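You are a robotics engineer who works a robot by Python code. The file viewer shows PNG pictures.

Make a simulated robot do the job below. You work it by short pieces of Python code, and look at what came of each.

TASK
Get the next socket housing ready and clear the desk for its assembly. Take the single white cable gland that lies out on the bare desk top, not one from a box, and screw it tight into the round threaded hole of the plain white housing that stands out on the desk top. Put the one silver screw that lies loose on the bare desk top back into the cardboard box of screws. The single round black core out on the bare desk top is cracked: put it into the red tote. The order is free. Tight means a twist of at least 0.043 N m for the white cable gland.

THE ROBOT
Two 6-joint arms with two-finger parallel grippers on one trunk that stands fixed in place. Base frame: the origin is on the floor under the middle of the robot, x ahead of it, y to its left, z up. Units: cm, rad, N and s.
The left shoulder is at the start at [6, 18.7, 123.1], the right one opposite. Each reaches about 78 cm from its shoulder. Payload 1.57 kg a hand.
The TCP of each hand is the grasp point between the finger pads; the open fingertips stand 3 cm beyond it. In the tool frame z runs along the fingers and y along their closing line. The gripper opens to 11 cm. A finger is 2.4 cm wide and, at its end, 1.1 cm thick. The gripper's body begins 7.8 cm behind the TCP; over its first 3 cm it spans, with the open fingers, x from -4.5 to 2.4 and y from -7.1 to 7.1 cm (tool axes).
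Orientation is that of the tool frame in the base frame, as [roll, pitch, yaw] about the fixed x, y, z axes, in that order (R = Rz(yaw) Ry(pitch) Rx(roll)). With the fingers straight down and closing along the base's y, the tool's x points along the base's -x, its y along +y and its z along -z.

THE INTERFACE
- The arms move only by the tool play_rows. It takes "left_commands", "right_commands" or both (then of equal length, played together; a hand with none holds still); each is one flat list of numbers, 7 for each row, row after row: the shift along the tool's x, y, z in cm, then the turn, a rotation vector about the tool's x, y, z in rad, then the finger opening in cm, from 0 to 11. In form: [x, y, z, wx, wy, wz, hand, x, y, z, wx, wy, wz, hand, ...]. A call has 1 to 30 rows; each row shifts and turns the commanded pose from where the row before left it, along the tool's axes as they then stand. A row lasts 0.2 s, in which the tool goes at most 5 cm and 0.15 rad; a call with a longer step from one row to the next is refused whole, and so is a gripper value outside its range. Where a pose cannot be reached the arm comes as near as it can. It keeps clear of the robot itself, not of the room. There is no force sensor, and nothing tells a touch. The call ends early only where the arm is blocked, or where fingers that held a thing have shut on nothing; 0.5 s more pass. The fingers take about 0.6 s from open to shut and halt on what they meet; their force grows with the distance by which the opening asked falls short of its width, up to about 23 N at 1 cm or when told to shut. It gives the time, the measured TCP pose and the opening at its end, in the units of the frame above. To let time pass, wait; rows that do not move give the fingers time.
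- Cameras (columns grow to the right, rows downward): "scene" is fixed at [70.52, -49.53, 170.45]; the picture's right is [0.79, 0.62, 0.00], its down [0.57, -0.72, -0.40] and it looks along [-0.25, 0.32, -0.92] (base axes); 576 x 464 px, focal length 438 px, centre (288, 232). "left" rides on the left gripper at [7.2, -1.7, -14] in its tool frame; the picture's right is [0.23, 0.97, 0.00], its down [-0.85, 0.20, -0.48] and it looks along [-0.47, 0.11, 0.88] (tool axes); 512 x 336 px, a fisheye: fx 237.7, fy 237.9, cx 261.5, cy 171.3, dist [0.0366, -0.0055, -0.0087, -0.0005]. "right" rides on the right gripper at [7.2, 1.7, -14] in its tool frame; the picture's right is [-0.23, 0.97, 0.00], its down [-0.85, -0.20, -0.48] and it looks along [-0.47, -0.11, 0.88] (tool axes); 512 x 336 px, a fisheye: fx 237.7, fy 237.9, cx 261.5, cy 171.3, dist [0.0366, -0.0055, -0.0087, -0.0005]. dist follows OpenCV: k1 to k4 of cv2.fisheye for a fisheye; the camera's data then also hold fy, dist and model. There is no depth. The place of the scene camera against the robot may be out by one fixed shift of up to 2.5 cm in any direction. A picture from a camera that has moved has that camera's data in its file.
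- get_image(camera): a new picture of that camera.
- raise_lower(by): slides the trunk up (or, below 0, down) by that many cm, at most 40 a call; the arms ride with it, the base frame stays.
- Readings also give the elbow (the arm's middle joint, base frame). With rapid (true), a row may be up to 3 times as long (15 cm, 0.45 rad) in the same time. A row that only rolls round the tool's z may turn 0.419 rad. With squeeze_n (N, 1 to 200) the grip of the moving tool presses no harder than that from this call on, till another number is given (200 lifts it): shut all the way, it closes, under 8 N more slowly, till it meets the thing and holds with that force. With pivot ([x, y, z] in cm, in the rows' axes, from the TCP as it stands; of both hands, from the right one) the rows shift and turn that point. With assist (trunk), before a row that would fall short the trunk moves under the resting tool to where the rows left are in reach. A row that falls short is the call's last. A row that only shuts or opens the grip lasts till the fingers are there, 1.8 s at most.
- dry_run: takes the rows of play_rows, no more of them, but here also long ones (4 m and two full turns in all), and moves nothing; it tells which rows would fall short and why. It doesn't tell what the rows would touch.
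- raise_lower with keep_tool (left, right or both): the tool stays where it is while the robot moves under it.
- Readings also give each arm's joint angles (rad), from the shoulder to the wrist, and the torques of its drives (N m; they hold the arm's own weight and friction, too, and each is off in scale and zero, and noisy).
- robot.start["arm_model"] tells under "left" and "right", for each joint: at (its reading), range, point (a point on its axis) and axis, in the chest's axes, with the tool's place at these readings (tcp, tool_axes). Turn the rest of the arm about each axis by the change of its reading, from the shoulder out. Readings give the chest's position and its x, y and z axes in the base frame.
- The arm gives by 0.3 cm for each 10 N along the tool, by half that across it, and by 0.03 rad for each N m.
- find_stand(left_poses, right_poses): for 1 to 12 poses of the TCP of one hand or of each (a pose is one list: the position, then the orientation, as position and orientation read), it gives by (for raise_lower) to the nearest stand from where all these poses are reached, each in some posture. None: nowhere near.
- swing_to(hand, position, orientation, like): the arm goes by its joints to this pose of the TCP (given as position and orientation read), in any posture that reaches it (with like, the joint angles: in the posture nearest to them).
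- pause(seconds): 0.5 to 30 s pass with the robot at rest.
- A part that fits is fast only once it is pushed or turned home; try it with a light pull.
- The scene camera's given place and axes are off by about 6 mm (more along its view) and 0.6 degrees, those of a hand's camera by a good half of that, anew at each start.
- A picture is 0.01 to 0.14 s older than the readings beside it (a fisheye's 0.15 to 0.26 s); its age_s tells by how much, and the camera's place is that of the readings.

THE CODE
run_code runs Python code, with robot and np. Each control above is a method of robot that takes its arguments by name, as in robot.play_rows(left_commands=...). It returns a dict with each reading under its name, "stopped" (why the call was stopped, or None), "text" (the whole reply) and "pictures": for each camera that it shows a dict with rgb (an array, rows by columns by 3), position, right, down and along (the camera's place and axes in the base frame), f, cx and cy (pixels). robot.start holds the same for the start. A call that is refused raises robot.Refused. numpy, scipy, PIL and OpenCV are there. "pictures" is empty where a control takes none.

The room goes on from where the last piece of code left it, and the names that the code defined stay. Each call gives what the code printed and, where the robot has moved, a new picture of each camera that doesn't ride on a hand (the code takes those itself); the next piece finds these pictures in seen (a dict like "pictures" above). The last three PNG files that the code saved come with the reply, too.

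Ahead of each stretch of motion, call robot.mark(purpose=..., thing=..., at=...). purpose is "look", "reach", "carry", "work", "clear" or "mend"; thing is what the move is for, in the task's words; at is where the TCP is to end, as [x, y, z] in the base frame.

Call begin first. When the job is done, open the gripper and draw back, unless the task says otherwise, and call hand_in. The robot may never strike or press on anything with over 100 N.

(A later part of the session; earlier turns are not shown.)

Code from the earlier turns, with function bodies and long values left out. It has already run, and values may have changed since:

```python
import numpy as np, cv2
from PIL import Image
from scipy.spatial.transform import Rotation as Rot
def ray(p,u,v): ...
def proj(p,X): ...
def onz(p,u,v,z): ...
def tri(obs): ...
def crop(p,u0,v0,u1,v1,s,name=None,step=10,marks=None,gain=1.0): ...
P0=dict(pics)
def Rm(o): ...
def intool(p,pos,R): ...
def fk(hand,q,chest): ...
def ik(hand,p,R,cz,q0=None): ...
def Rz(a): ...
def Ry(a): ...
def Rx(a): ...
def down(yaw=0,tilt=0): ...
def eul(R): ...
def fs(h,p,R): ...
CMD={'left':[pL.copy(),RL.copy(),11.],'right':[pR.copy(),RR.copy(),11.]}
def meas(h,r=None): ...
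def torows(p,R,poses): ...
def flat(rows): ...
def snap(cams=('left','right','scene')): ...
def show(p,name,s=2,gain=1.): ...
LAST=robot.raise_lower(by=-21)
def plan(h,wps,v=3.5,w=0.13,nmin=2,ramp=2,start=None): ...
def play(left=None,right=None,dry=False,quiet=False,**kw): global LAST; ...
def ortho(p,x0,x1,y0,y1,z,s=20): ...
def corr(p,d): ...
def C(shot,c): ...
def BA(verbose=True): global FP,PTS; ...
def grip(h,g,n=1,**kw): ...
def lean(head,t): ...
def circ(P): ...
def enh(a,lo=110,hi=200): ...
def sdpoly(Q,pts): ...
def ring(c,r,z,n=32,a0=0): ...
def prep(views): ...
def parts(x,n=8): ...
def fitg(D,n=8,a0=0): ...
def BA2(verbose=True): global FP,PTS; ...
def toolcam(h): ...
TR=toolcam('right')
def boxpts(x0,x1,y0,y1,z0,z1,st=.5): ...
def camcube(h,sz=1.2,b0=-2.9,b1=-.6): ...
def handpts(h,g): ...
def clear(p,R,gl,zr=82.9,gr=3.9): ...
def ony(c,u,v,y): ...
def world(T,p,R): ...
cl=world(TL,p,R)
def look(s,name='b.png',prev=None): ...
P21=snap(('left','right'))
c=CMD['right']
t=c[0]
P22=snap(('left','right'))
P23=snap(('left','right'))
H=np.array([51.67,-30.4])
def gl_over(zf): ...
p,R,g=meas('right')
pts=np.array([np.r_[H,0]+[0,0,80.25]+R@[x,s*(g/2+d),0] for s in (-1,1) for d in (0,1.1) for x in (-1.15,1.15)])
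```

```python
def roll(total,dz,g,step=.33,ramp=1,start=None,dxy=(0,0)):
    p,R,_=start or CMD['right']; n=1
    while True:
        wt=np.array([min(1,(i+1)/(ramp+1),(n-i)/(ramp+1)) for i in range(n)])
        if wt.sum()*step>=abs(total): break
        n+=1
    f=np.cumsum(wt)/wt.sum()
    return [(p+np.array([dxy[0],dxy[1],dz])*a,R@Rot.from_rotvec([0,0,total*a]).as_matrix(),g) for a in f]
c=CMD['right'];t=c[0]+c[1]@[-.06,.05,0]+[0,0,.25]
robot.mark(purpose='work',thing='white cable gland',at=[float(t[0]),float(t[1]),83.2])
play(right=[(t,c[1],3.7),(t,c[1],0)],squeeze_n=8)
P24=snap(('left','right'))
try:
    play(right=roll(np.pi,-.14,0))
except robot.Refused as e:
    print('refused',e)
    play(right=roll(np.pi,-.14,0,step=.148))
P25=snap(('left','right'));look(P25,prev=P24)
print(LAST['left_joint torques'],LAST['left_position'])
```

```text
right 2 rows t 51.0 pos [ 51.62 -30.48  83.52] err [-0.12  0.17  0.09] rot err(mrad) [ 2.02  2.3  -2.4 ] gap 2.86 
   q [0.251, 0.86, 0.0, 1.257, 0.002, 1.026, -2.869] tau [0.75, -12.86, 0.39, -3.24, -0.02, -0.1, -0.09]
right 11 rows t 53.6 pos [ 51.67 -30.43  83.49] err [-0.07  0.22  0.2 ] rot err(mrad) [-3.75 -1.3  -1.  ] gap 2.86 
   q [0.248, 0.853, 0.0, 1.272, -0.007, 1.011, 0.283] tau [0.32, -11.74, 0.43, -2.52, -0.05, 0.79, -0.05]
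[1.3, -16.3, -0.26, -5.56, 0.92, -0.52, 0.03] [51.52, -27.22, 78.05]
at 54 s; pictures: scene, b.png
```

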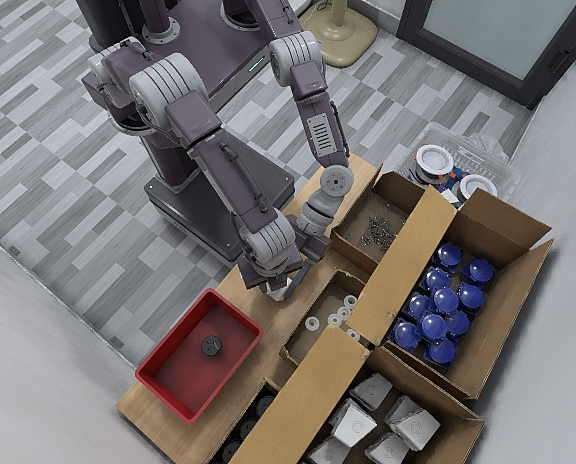

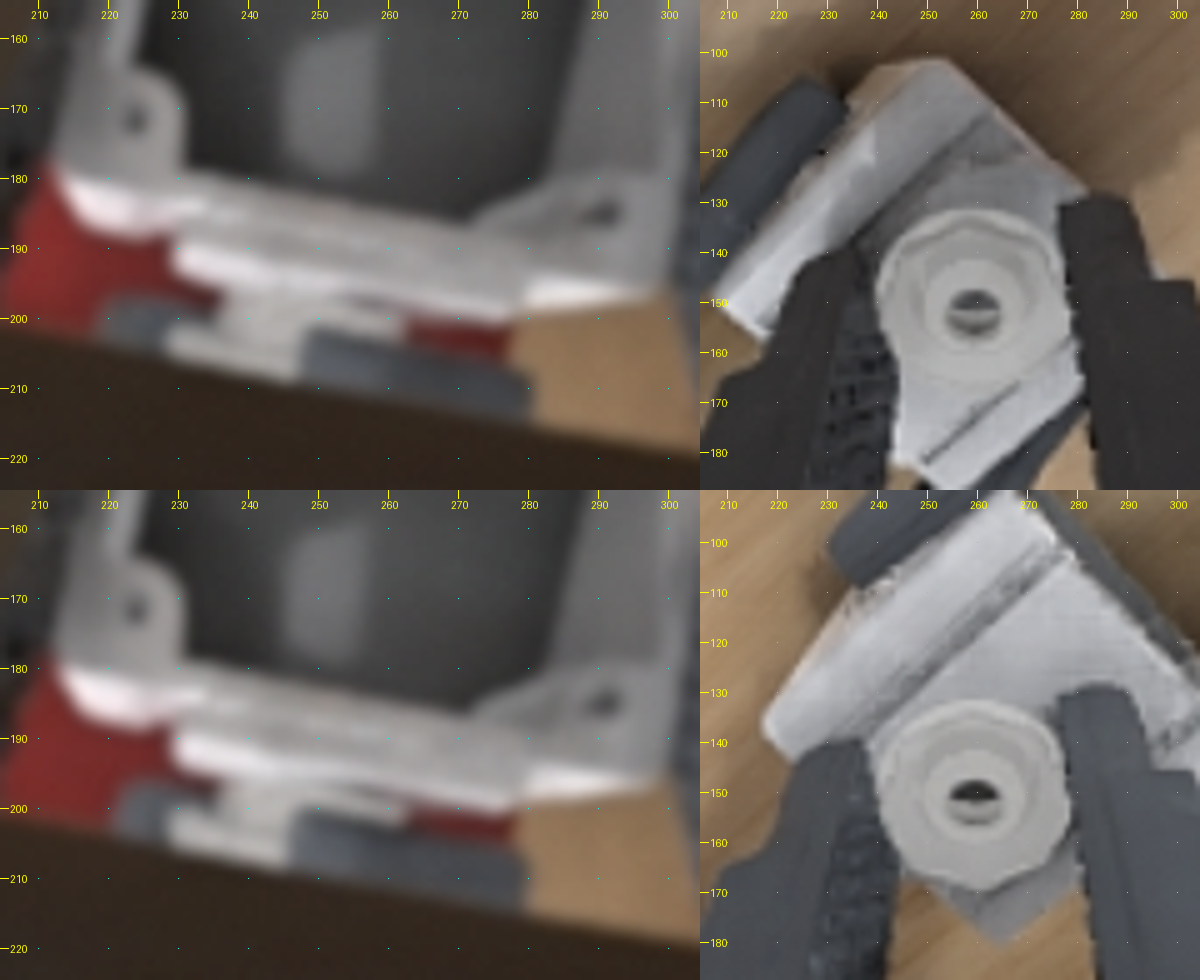

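```python
from scipy.ndimage import map_coordinates
def flange(s,xs=(50.3,50.4,50.5)):
    zs=np.arange(79.7,81.0,.02);out=[]
    for x in xs:
        uv=proj(cl,np.c_[np.full(len(zs),x),np.full(len(zs),-30.1),zs])
        v=map_coordinates(s['left']['rgb'][...,1].astype(float),[uv[:,1],uv[:,0]],order=3);d=np.gradient(v);d[zs<80.0]=0
        i=d.argmax();out.append((round(float(zs[i]),2),round(float(d[i]),1)))
    return out
play(right=roll(2.63,-.05,0,step=.38))
P26=snap(('left','right'));look(P26,prev=P25)
print(LAST['left_joint torques'],LAST['left_position'])
for s in (P22,P23,P24,P25,P26): print(flange(s))
```

```text
right 8 rows t 55.7 pos [ 51.69 -30.49  83.49] err [-0.05  0.16  0.25] rot err(mrad) [-4.64 -2.93 -5.  ] gap 2.86 
   q [0.248, 0.853, 0.0, 1.274, -0.003, 1.007, 2.913] tau [0.52, -12.14, 0.42, -2.25, 0.08, 0.66, -0.04]
[0.81, -16.33, -0.18, -5.38, 0.99, -0.51, 0.02] [51.56, -27.19, 78.06]
[(80.78, 5.4), (80.78, 5.7), (80.8, 5.6)]
[(80.68, 6.0), (80.64, 6.2), (80.66, 6.1)]
[(80.66, 5.6), (80.64, 6.5), (80.62, 6.5)]
[(80.58, 6.1), (80.56, 6.5), (80.58, 6.4)]
[(80.5, 6.3), (80.5, 4.9), (80.42, 3.1)]
at 56 s; pictures: scene, b.png
```

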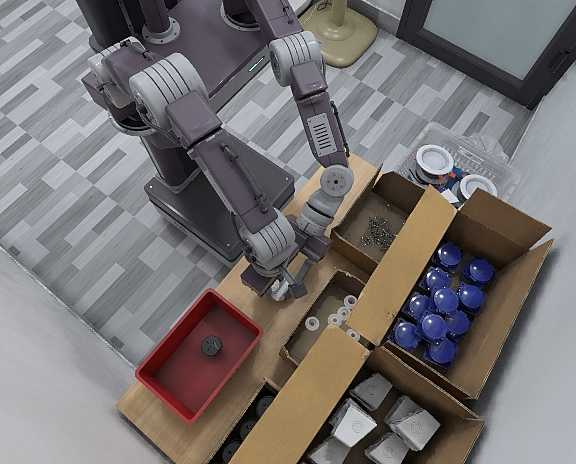

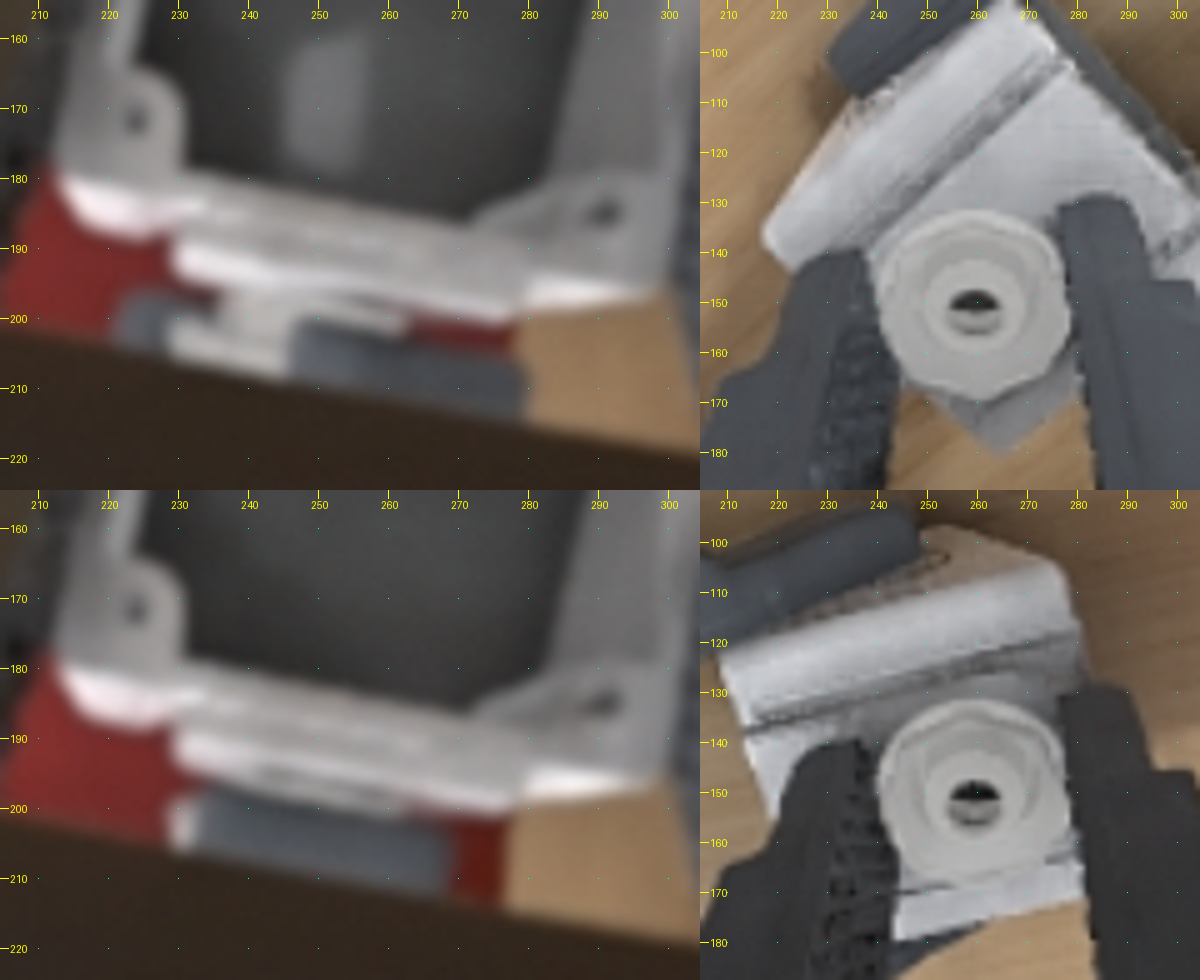

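```python
def rewind(dz,dxy=(0,0),sq=8,q=-2.9):
    c=CMD['right'];a=q-LAST['right_joint angles'][6]
    rows=[(c[0],c[1],3.7)]+roll(a,dz,3.7,step=.41,dxy=dxy)
    rows.append((rows[-1][0],rows[-1][1],0))
    play(right=rows,squeeze_n=sq)
rewind(.1,(.06,0))
P27=snap(('left','right'))
play(right=roll(5.8,-.14,0,step=.38))
P28=snap(('left','right'));look(P28,prev=P27)
print(LAST['left_joint torques'],LAST['left_position'])
for s in (P27,P28): print(flange(s,(50.25,50.3,50.4)))
```

```text
right 18 rows t 61.1 pos [ 51.51 -30.43  83.68] err [-0.29  0.22  0.34] rot err(mrad) [ 0.06 -1.16  0.19] gap 2.89 
   q [0.25, 0.85, 0.0, 1.272, -0.002, 1.016, -2.909] tau [1.37, -11.92, 0.25, -3.54, -0.09, -0.09, -0.1]
right 17 rows t 65.0 pos [ 51.66 -30.45  83.44] err [-0.14  0.2   0.24] rot err(mrad) [-1.59  1.   -3.99] gap 2.89 
   q [0.25, 0.859, 0.0, 1.265, -0.002, 1.019, 2.897] tau [0.3, -10.88, 0.5, -3.59, 0.02, -0.15, -0.02]
[-0.65, -16.34, 0.09, -5.54, 0.95, 0.4, -0.08] [51.58, -27.2, 78.05]
[(80.5, 7.3), (80.5, 7.8), (80.52, 7.8)]
[(80.38, 6.4), (80.38, 6.5), (80.38, 4.6)]
at 65 s; pictures: scene, b.png
```

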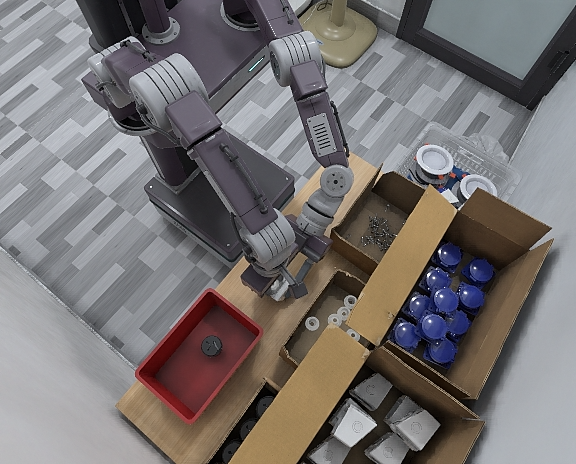

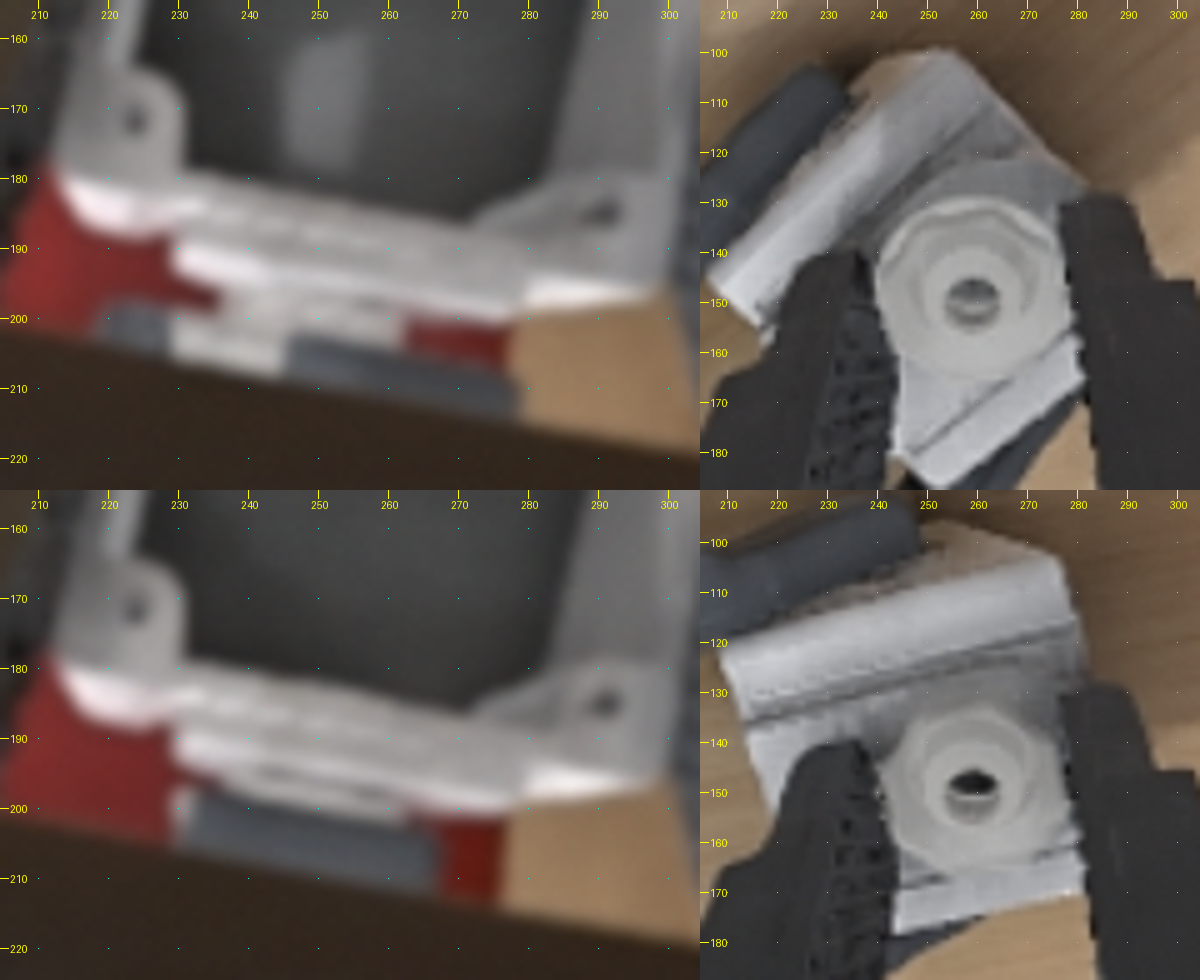

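```python
print(onz(TR,259,149.7,2.3))
rewind(-.04,(.08,-.04))
P29=snap(('left','right'))
play(right=roll(5.8,-.12,0,step=.38))
P30=snap(('left','right'));look(P30,prev=P29)
print(LAST['left_joint torques'],LAST['left_position'])
for s in (P29,P30): print(flange(s,(50.25,50.3,50.4)))
```

```text
[0.18 0.07 2.3 ]
right 18 rows t 70.4 pos [ 51.67 -30.41  83.4 ] err [-0.21  0.28  0.24] rot err(mrad) [1.8  4.7  2.19] gap 2.86 
   q [0.25, 0.864, 0.0, 1.255, 0.0, 1.025, -2.908] tau [1.05, -12.35, 0.32, -4.22, -0.01, -0.38, -0.1]
right 17 rows t 74.2 pos [ 51.71 -30.57  83.2 ] err [-0.17  0.12  0.16] rot err(mrad) [ 3.6   2.99 -4.  ] gap 2.86 
   q [0.251, 0.866, 0.0, 1.258, 0.0, 1.019, 2.899] tau [0.86, -12.48, 0.45, -4.34, -0.02, -0.47, -0.06]
[-0.69, -16.05, -0.38, -4.32, 0.67, 0.51, -0.21] [51.65, -27.29, 77.99]
[(80.36, 6.8), (80.36, 7.2), (80.38, 7.3)]
[(80.32, 4.8), (80.34, 4.1), (80.36, 1.9)]
at 74 s; pictures: scene, b.png
```

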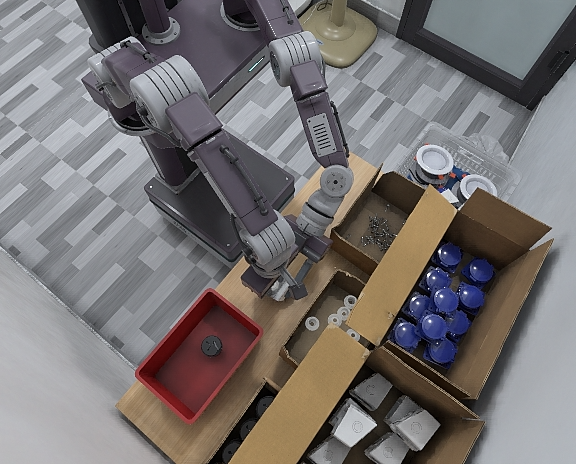

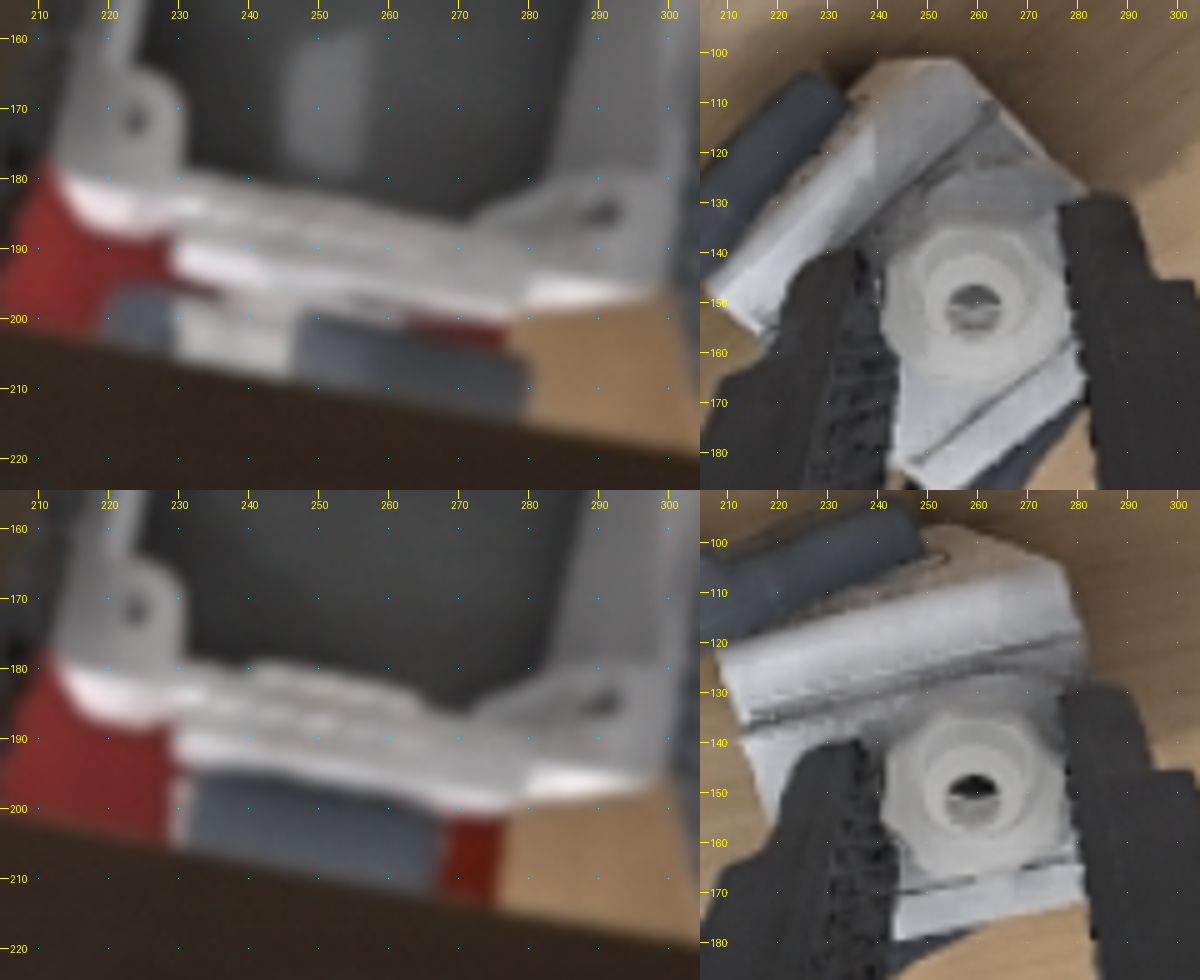

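```python
def endz(s):
    zs=np.arange(78.3,79.6,.01);v=0
    for x in np.arange(51.1,52.3,.1):
        uv=proj(cl,np.c_[np.full(len(zs),x),np.full(len(zs),-29.6),zs])
        v=v+map_coordinates(s['left']['rgb'][...,1].astype(float),[uv[:,1],uv[:,0]],order=3)
    lo=v[:20].mean();hi=v.max();return round(float(zs[np.argmax(v>(lo+hi)/2)]),2)
rewind(.12,(-.03,0),sq=6)
P31=snap(('left','right'))
play(right=roll(4.0,-.08,0,step=.38))
P32=snap(('left','right'));look(P32,prev=P31)
print(LAST['left_joint torques'],LAST['left_position'])
print([endz(s) for s in (P26,P28,P29,P30,P31,P32)])
for s in (P31,P32): print(flange(s,(50.25,50.3,50.4)))
```

```text
right 18 rows t 79.2 pos [ 51.83 -30.54  83.33] err [-0.02  0.15  0.17] rot err(mrad) [ 3.64 -0.79  1.19] gap 2.95 
   q [0.253, 0.864, 0.0, 1.26, 0.003, 1.018, -2.911] tau [1.57, -12.44, 0.37, -3.17, -0.26, 0.02, -0.08]
right 12 rows t 82.0 pos [ 51.72 -30.52  83.16] err [-0.13  0.17  0.08] rot err(mrad) [1.59 2.   0.01] gap 2.95 
   q [0.251, 0.864, 0.0, 1.264, 0.002, 1.014, 1.093] tau [1.26, -12.33, 0.55, -3.52, -0.16, -0.1, -0.06]
[0.56, -15.59, -0.14, -4.48, 0.55, -0.02, -0.06] [51.65, -27.5, 78.03]
[79.15, 79.11, 79.15, 78.95, 78.98, 78.9]
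[(80.32, 4.8), (80.34, 4.7), (80.34, 4.4)]
[(80.34, 1.2), (80.36, 1.6), (80.38, 2.0)]
at 82 s; pictures: scene, b.png
```

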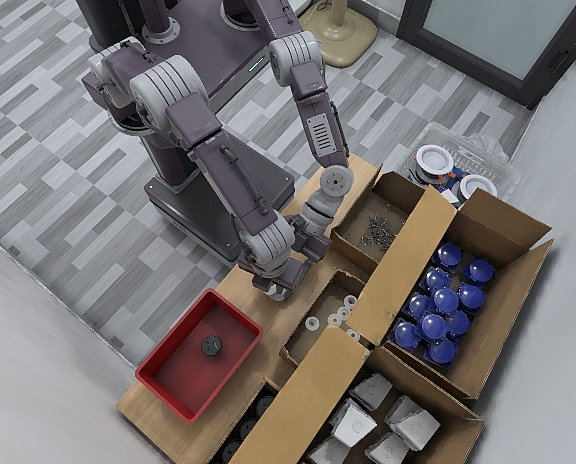

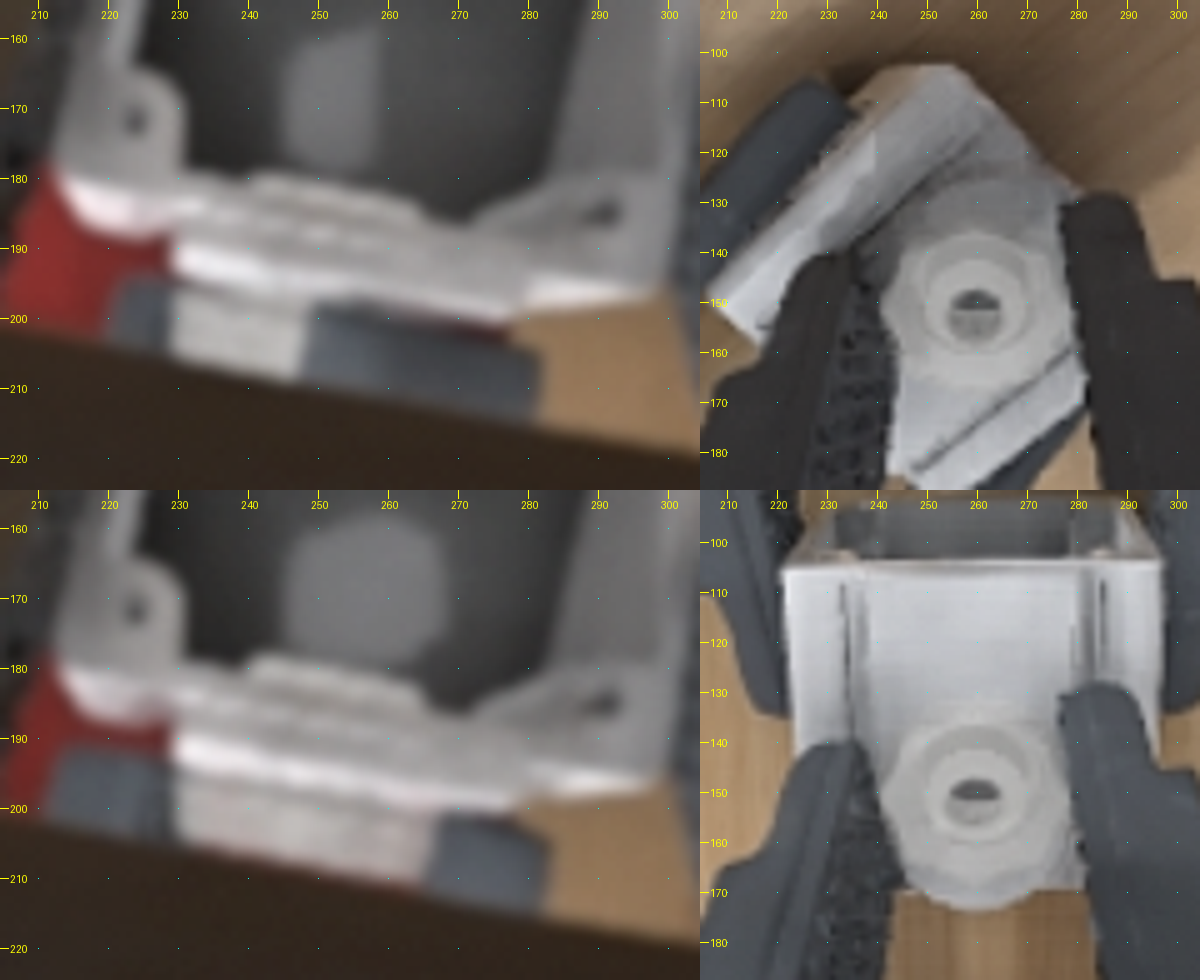

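```python
def octv(shots,name='c.png'):
    ims=[]
    for s in shots:
        q=dict(TR);q['rgb']=s['right']['rgb'].astype(np.float32)
        a=ortho(q,-2,2,-2,2,2.4,90).mean(2)[::-1]
        m=np.median(a[100:260,100:260]);ims.append(np.clip((a-m)*4+150,0,255).astype(np.uint8))
    Image.fromarray(np.hstack(ims)).save(name)
play(right=roll(1.8,-.02,0,step=.3))
P33=snap(('left','right'));look(P33,prev=P32);octv([P30,P31,P32,P33])
print(LAST['left_joint torques'],LAST['left_position'])
print([endz(s) for s in (P30,P31,P32,P33)])
```

```text
right 8 rows t 84.0 pos [ 51.72 -30.48  83.16] err [-0.13  0.21  0.1 ] rot err(mrad) [-1.62 -6.99 -2.  ] gap 2.95 
   q [0.25, 0.855, 0.0, 1.281, 0.0, 0.995, 2.901] tau [0.19, -12.9, 0.5, -2.69, -0.06, 0.57, -0.03]
[0.88, -15.93, -0.59, -4.78, 0.83, -0.51, 0.02] [51.55, -27.22, 78.03]
[78.95, 78.98, 78.9, 78.82]
at 84 s; pictures: scene, b.png, c.png
```

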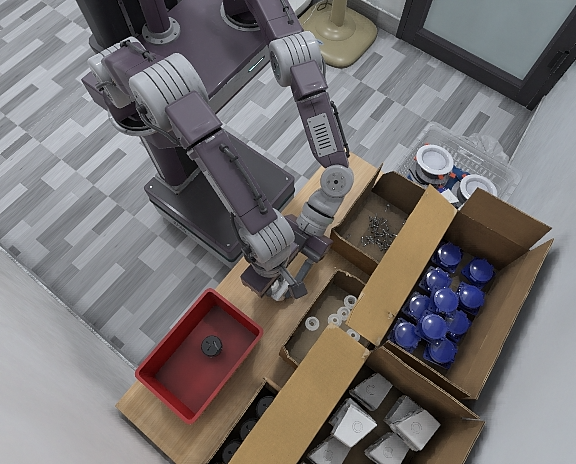

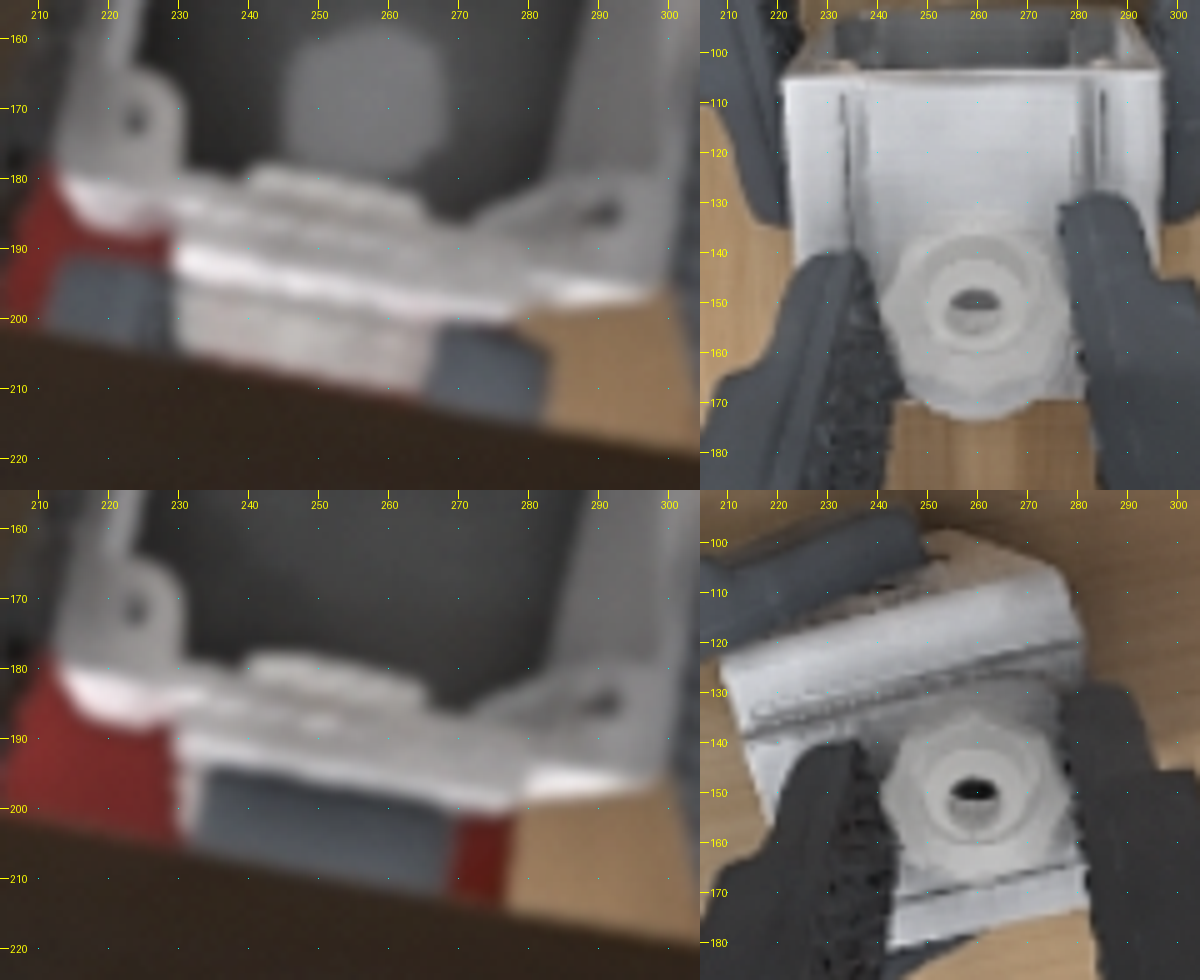

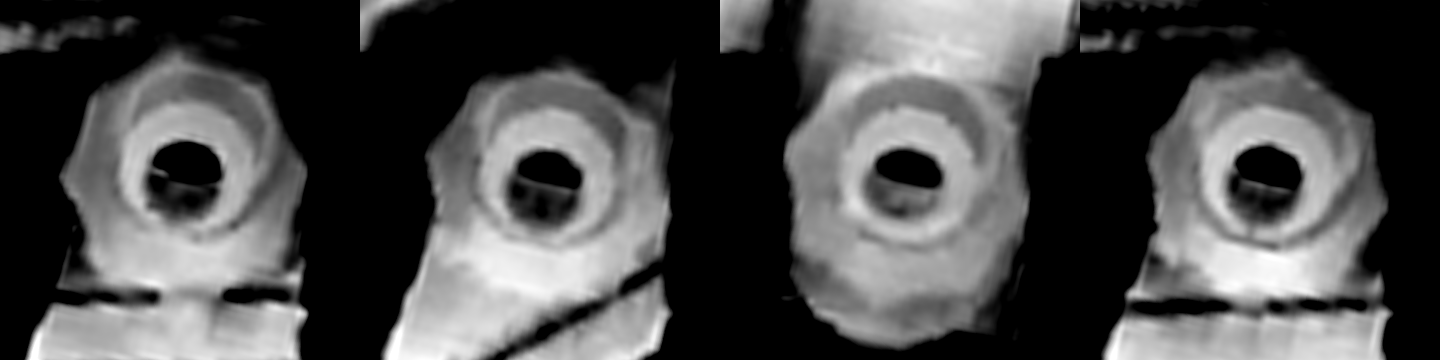

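```python
rewind(.05,(0,0),sq=6)
P34=snap(('left','right'));seq=[P34]
for i in range(3):
    play(right=roll(1.15,-.02,0,step=.29))
    seq.append(snap(('left','right')))
    if LAST['right_joint torques'][6]>0.005: break
look(seq[-1],prev=P34);octv(seq)
print([endz(s) for s in seq])
```

```text
right 18 rows t 89.8 pos [ 51.71 -30.51  83.18] err [-0.14  0.18  0.07] rot err(mrad) [1.88 0.14 2.19] gap 2.87 
   q [0.251, 0.862, 0.0, 1.265, 0.002, 1.012, -2.911] tau [0.88, -12.1, 0.33, -2.57, 0.05, 0.56, -0.1]
right 5 rows t 91.2 pos [ 51.71 -30.37  83.19] err [-0.14  0.32  0.1 ] rot err(mrad) [-4.47 -7.32  2.21] gap 2.89 
   q [0.248, 0.852, 0.0, 1.285, -0.003, 0.995, -1.754] tau [-0.42, -12.11, 0.35, -3.07, 0.12, 0.88, -0.04]
right 5 rows t 92.6 pos [ 51.74 -30.35  83.2 ] err [-0.11  0.34  0.13] rot err(mrad) [-3.85 -5.7  -1.82] gap 2.84 
   q [0.248, 0.853, 0.0, 1.281, -0.002, 0.997, -0.6] tau [-0.25, -11.87, 0.53, -2.46, 0.22, 0.55, 0.0]
right 5 rows t 94.0 pos [ 51.58 -30.32  83.29] err [-0.27  0.37  0.24] rot err(mrad) [-3.26 -0.97 -2.  ] gap 2.87 
   q [0.246, 0.855, 0.0, 1.276, -0.005, 1.005, 0.553] tau [0.21, -11.44, 0.32, -2.78, 0.02, -0.18, 0.03]
[78.83, 78.82, 78.77, 78.8]
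at 94 s; pictures: scene, b.png, c.png
```

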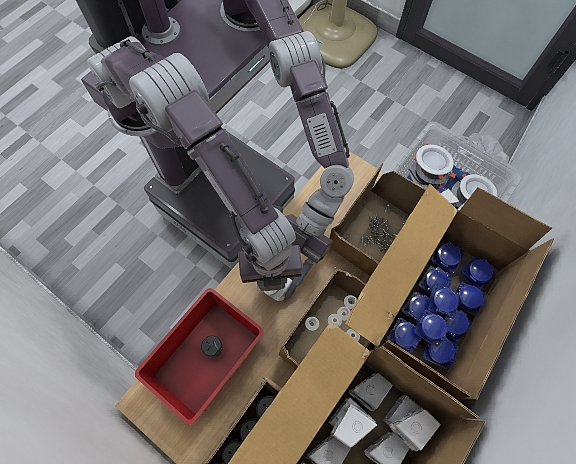

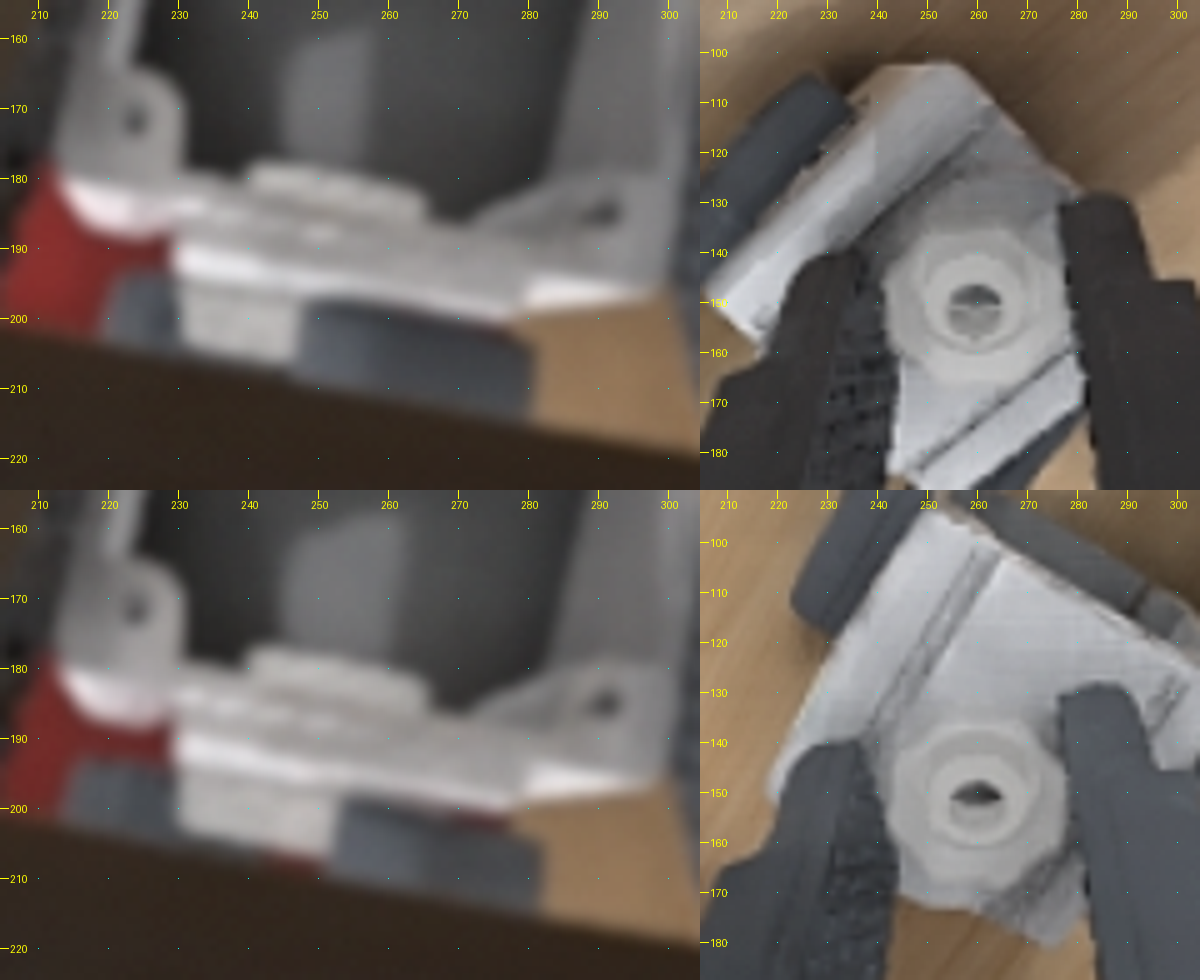

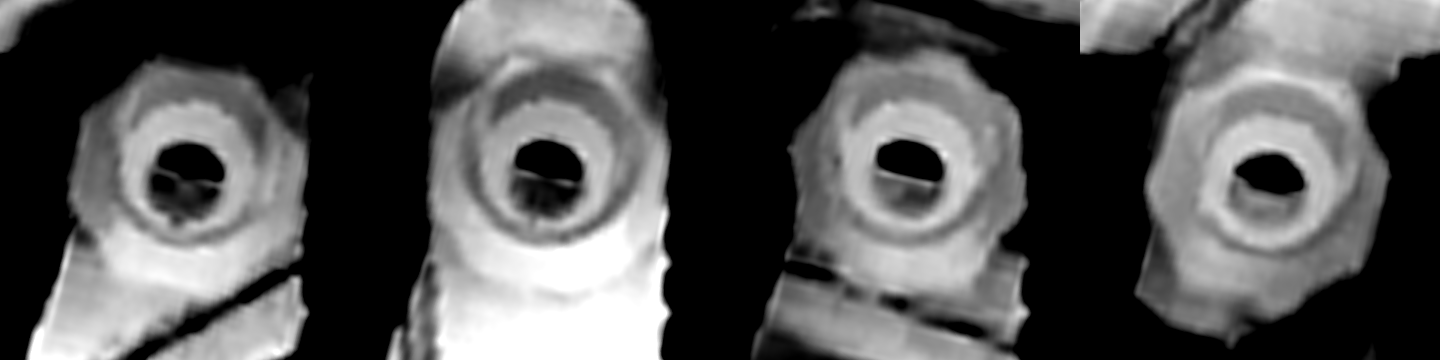

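```python
def taus(n=3):
    global LAST
    T=[LAST['right_joint torques'][6]]
    for i in range(n):
        LAST=robot.pause(seconds=.5);T.append(LAST['right_joint torques'][6])
    return T
print(taus(2))
c=CMD['right']
play(right=[(c[0],c[1],0)]+roll(.6,0,0,step=.15),squeeze_n=13)
P38=snap(('left','right'))
print(taus(2))
look(P38,prev=seq[-1]);octv([seq[-1],P38]);print(endz(P38))
```

```text
[0.03, 0.02, -0.01]
right 6 rows t 96.6 pos [ 51.58 -30.36  83.32] err [-0.27  0.33  0.27] rot err(mrad) [ 4.22 -0.86  2.  ] gap 2.81 
   q [0.25, 0.857, 0.0, 1.272, 0.003, 1.011, 1.138] tau [0.84, -11.23, 0.35, -2.51, 0.17, 0.11, 0.09]
[0.09, 0.06, 0.05]
78.8
at 98 s; pictures: scene, b.png, c.png
```

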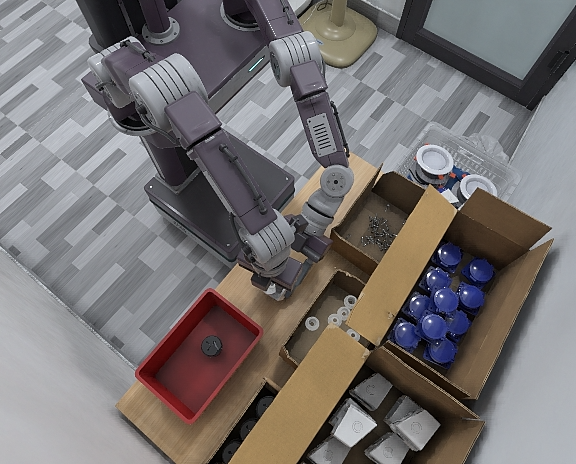

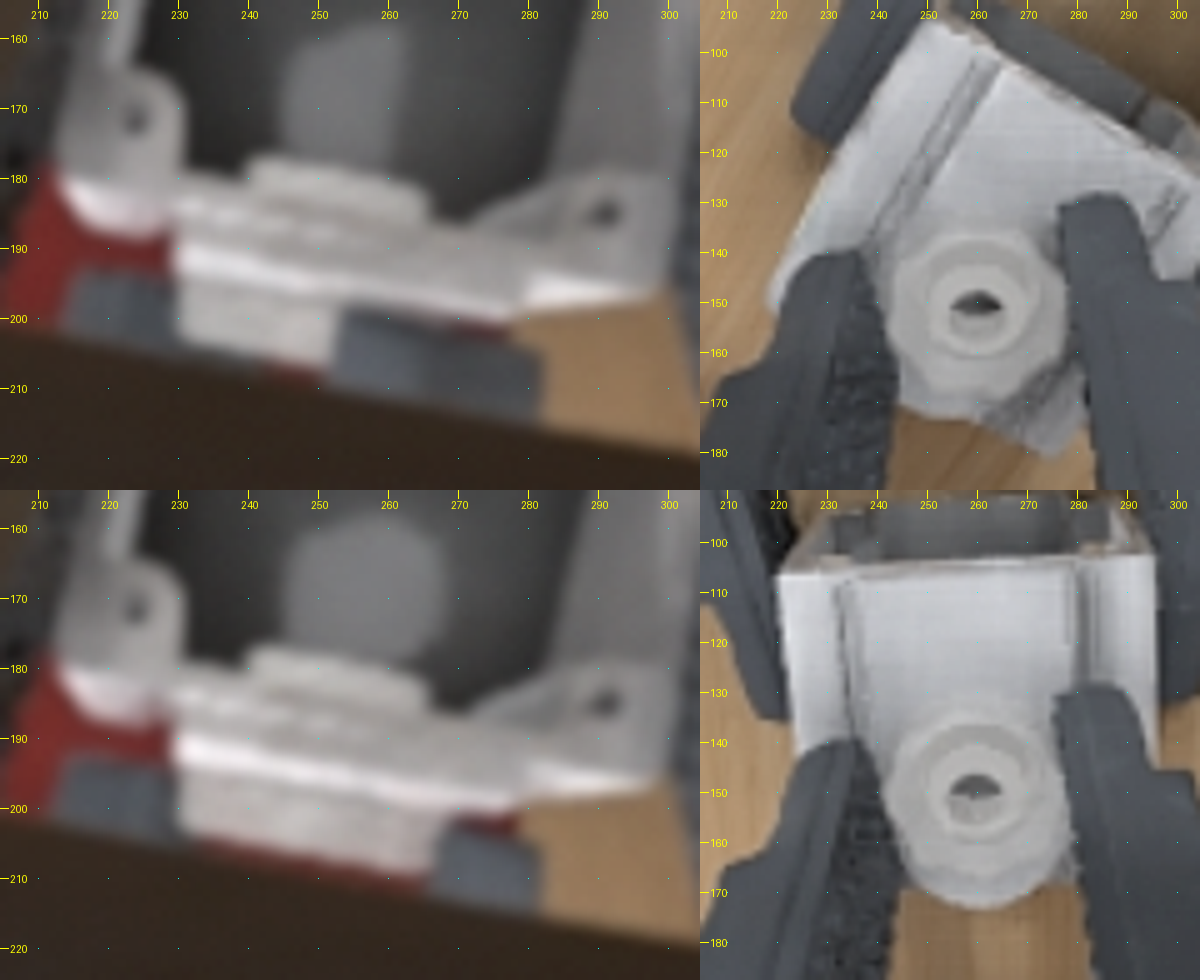

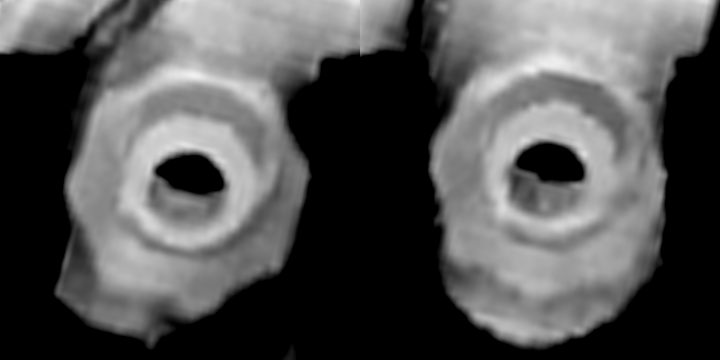

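```python
c=CMD['right']
robot.mark(purpose='clear',thing='white cable gland',at=[45,-35,93])
pl=[(c[0],c[1],3.9)]+plan('right',[(c[0]+[-.2,-.1,4.5],None,4.5),([45,-35,93],None,8)],v=3,start=[c[0],c[1],3.9])
play(right=pl,squeeze_n=200)
P39=snap()
crop(P39['left'],205,155,305,225,12,'a.png',gain=1.2);show(P39['right'],'b.png');print(endz(P39))
```

```text
right 8 rows t 100.1 pos [ 44.93 -34.8   93.38] err [-0.07  0.2   0.38] rot err(mrad) [ 0.28 -1.57 -0.99] gap 8.04 
   q [0.391, 0.536, 0.0, 1.454, 0.0, 1.147, 1.002] tau [0.76, -10.21, 0.3, -4.05, 0.04, -0.03, -0.08]
78.8
at 100 s; pictures: scene, a.png, b.png
```

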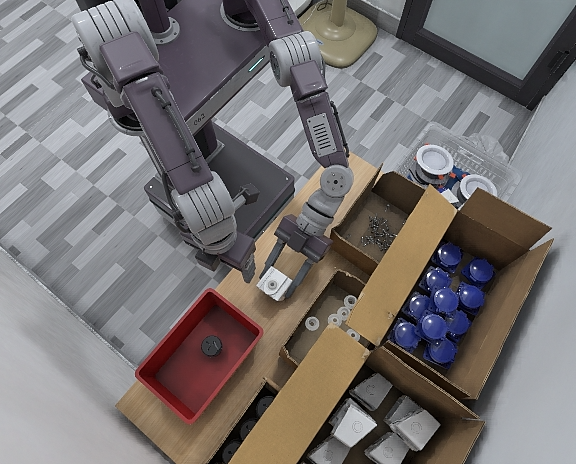

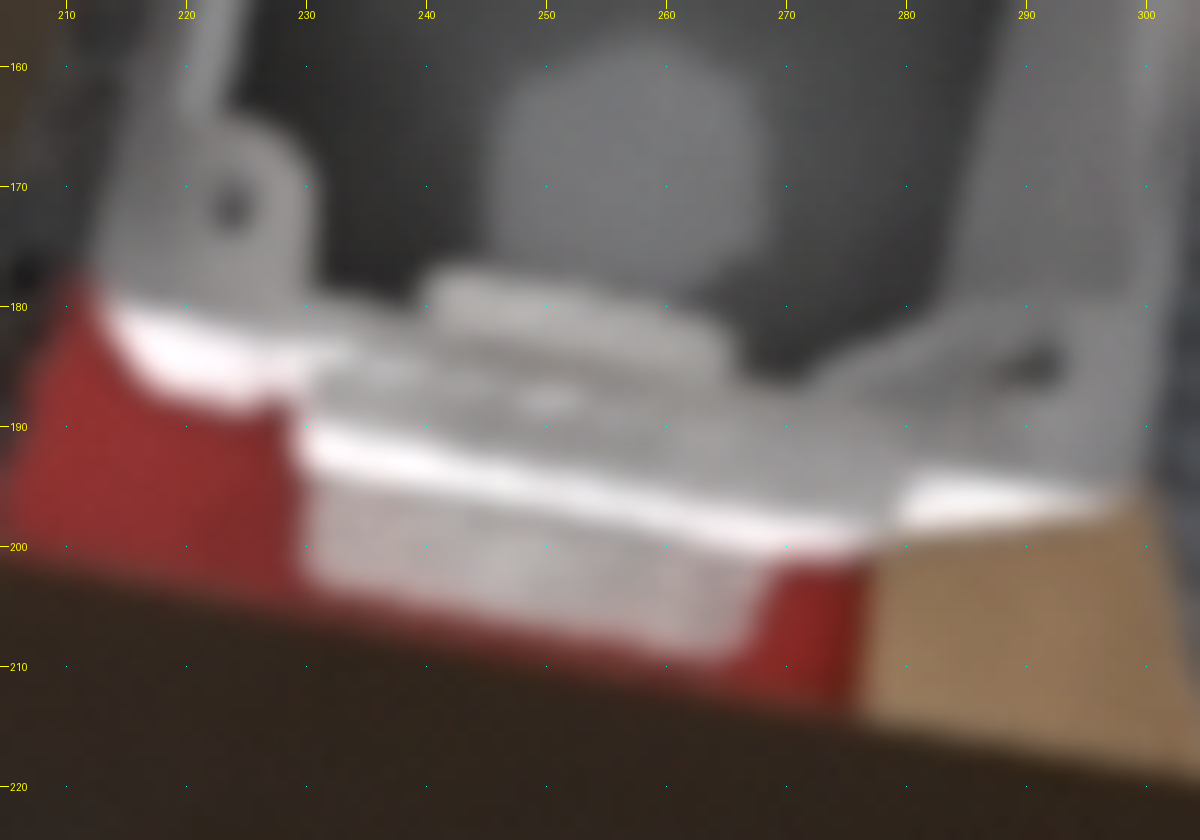

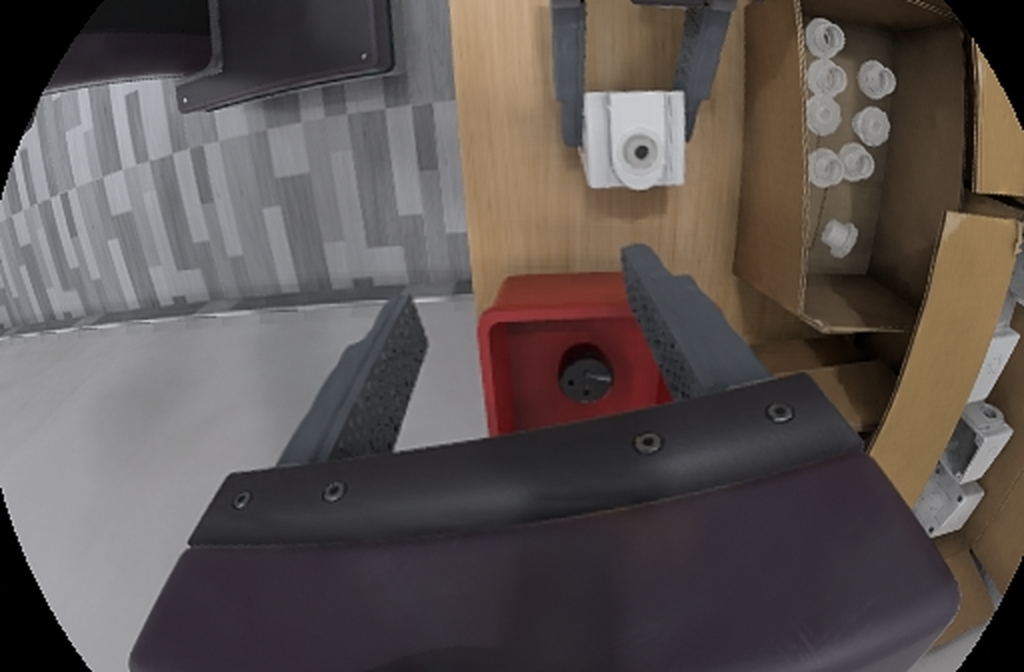

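```python
c=CMD['left']
robot.mark(purpose='clear',thing='white housing',at=[49,-11,90])
pl=[(c[0],c[1],8)]+plan('left',[([51.3,-21.5,84.5],None,8),([49,-11,90],down(-88,49),8)],v=3,start=[c[0],c[1],8])
print(min(min(v[0] for v in clear(p,R,g,120).values()) for p,R,g in pl))
play(left=pl,squeeze_n=200)
P40=snap()
Image.fromarray(np.hstack([np.array(crop(s['scene'],120,140,440,440,2,step=1000)) for s in (P0,P40)])).save('a.png')
show(P40['left'],'b.png');show(P40['right'],'c.png')
```

```text
1.8
left 10 rows t 102.9 pos [ 48.95 -11.    89.74] err [-0.05  0.   -0.26] rot err(mrad) [ 1.36 -4.28  3.27] gap 8.03 
   q [-0.264, 0.782, 0.0, 1.513, 1.127, 0.923, -2.035] tau [-0.03, -12.83, 0.12, -4.81, 0.68, 0.57, 0.02]
at 103 s; pictures: scene, a.png, b.png, c.png
```

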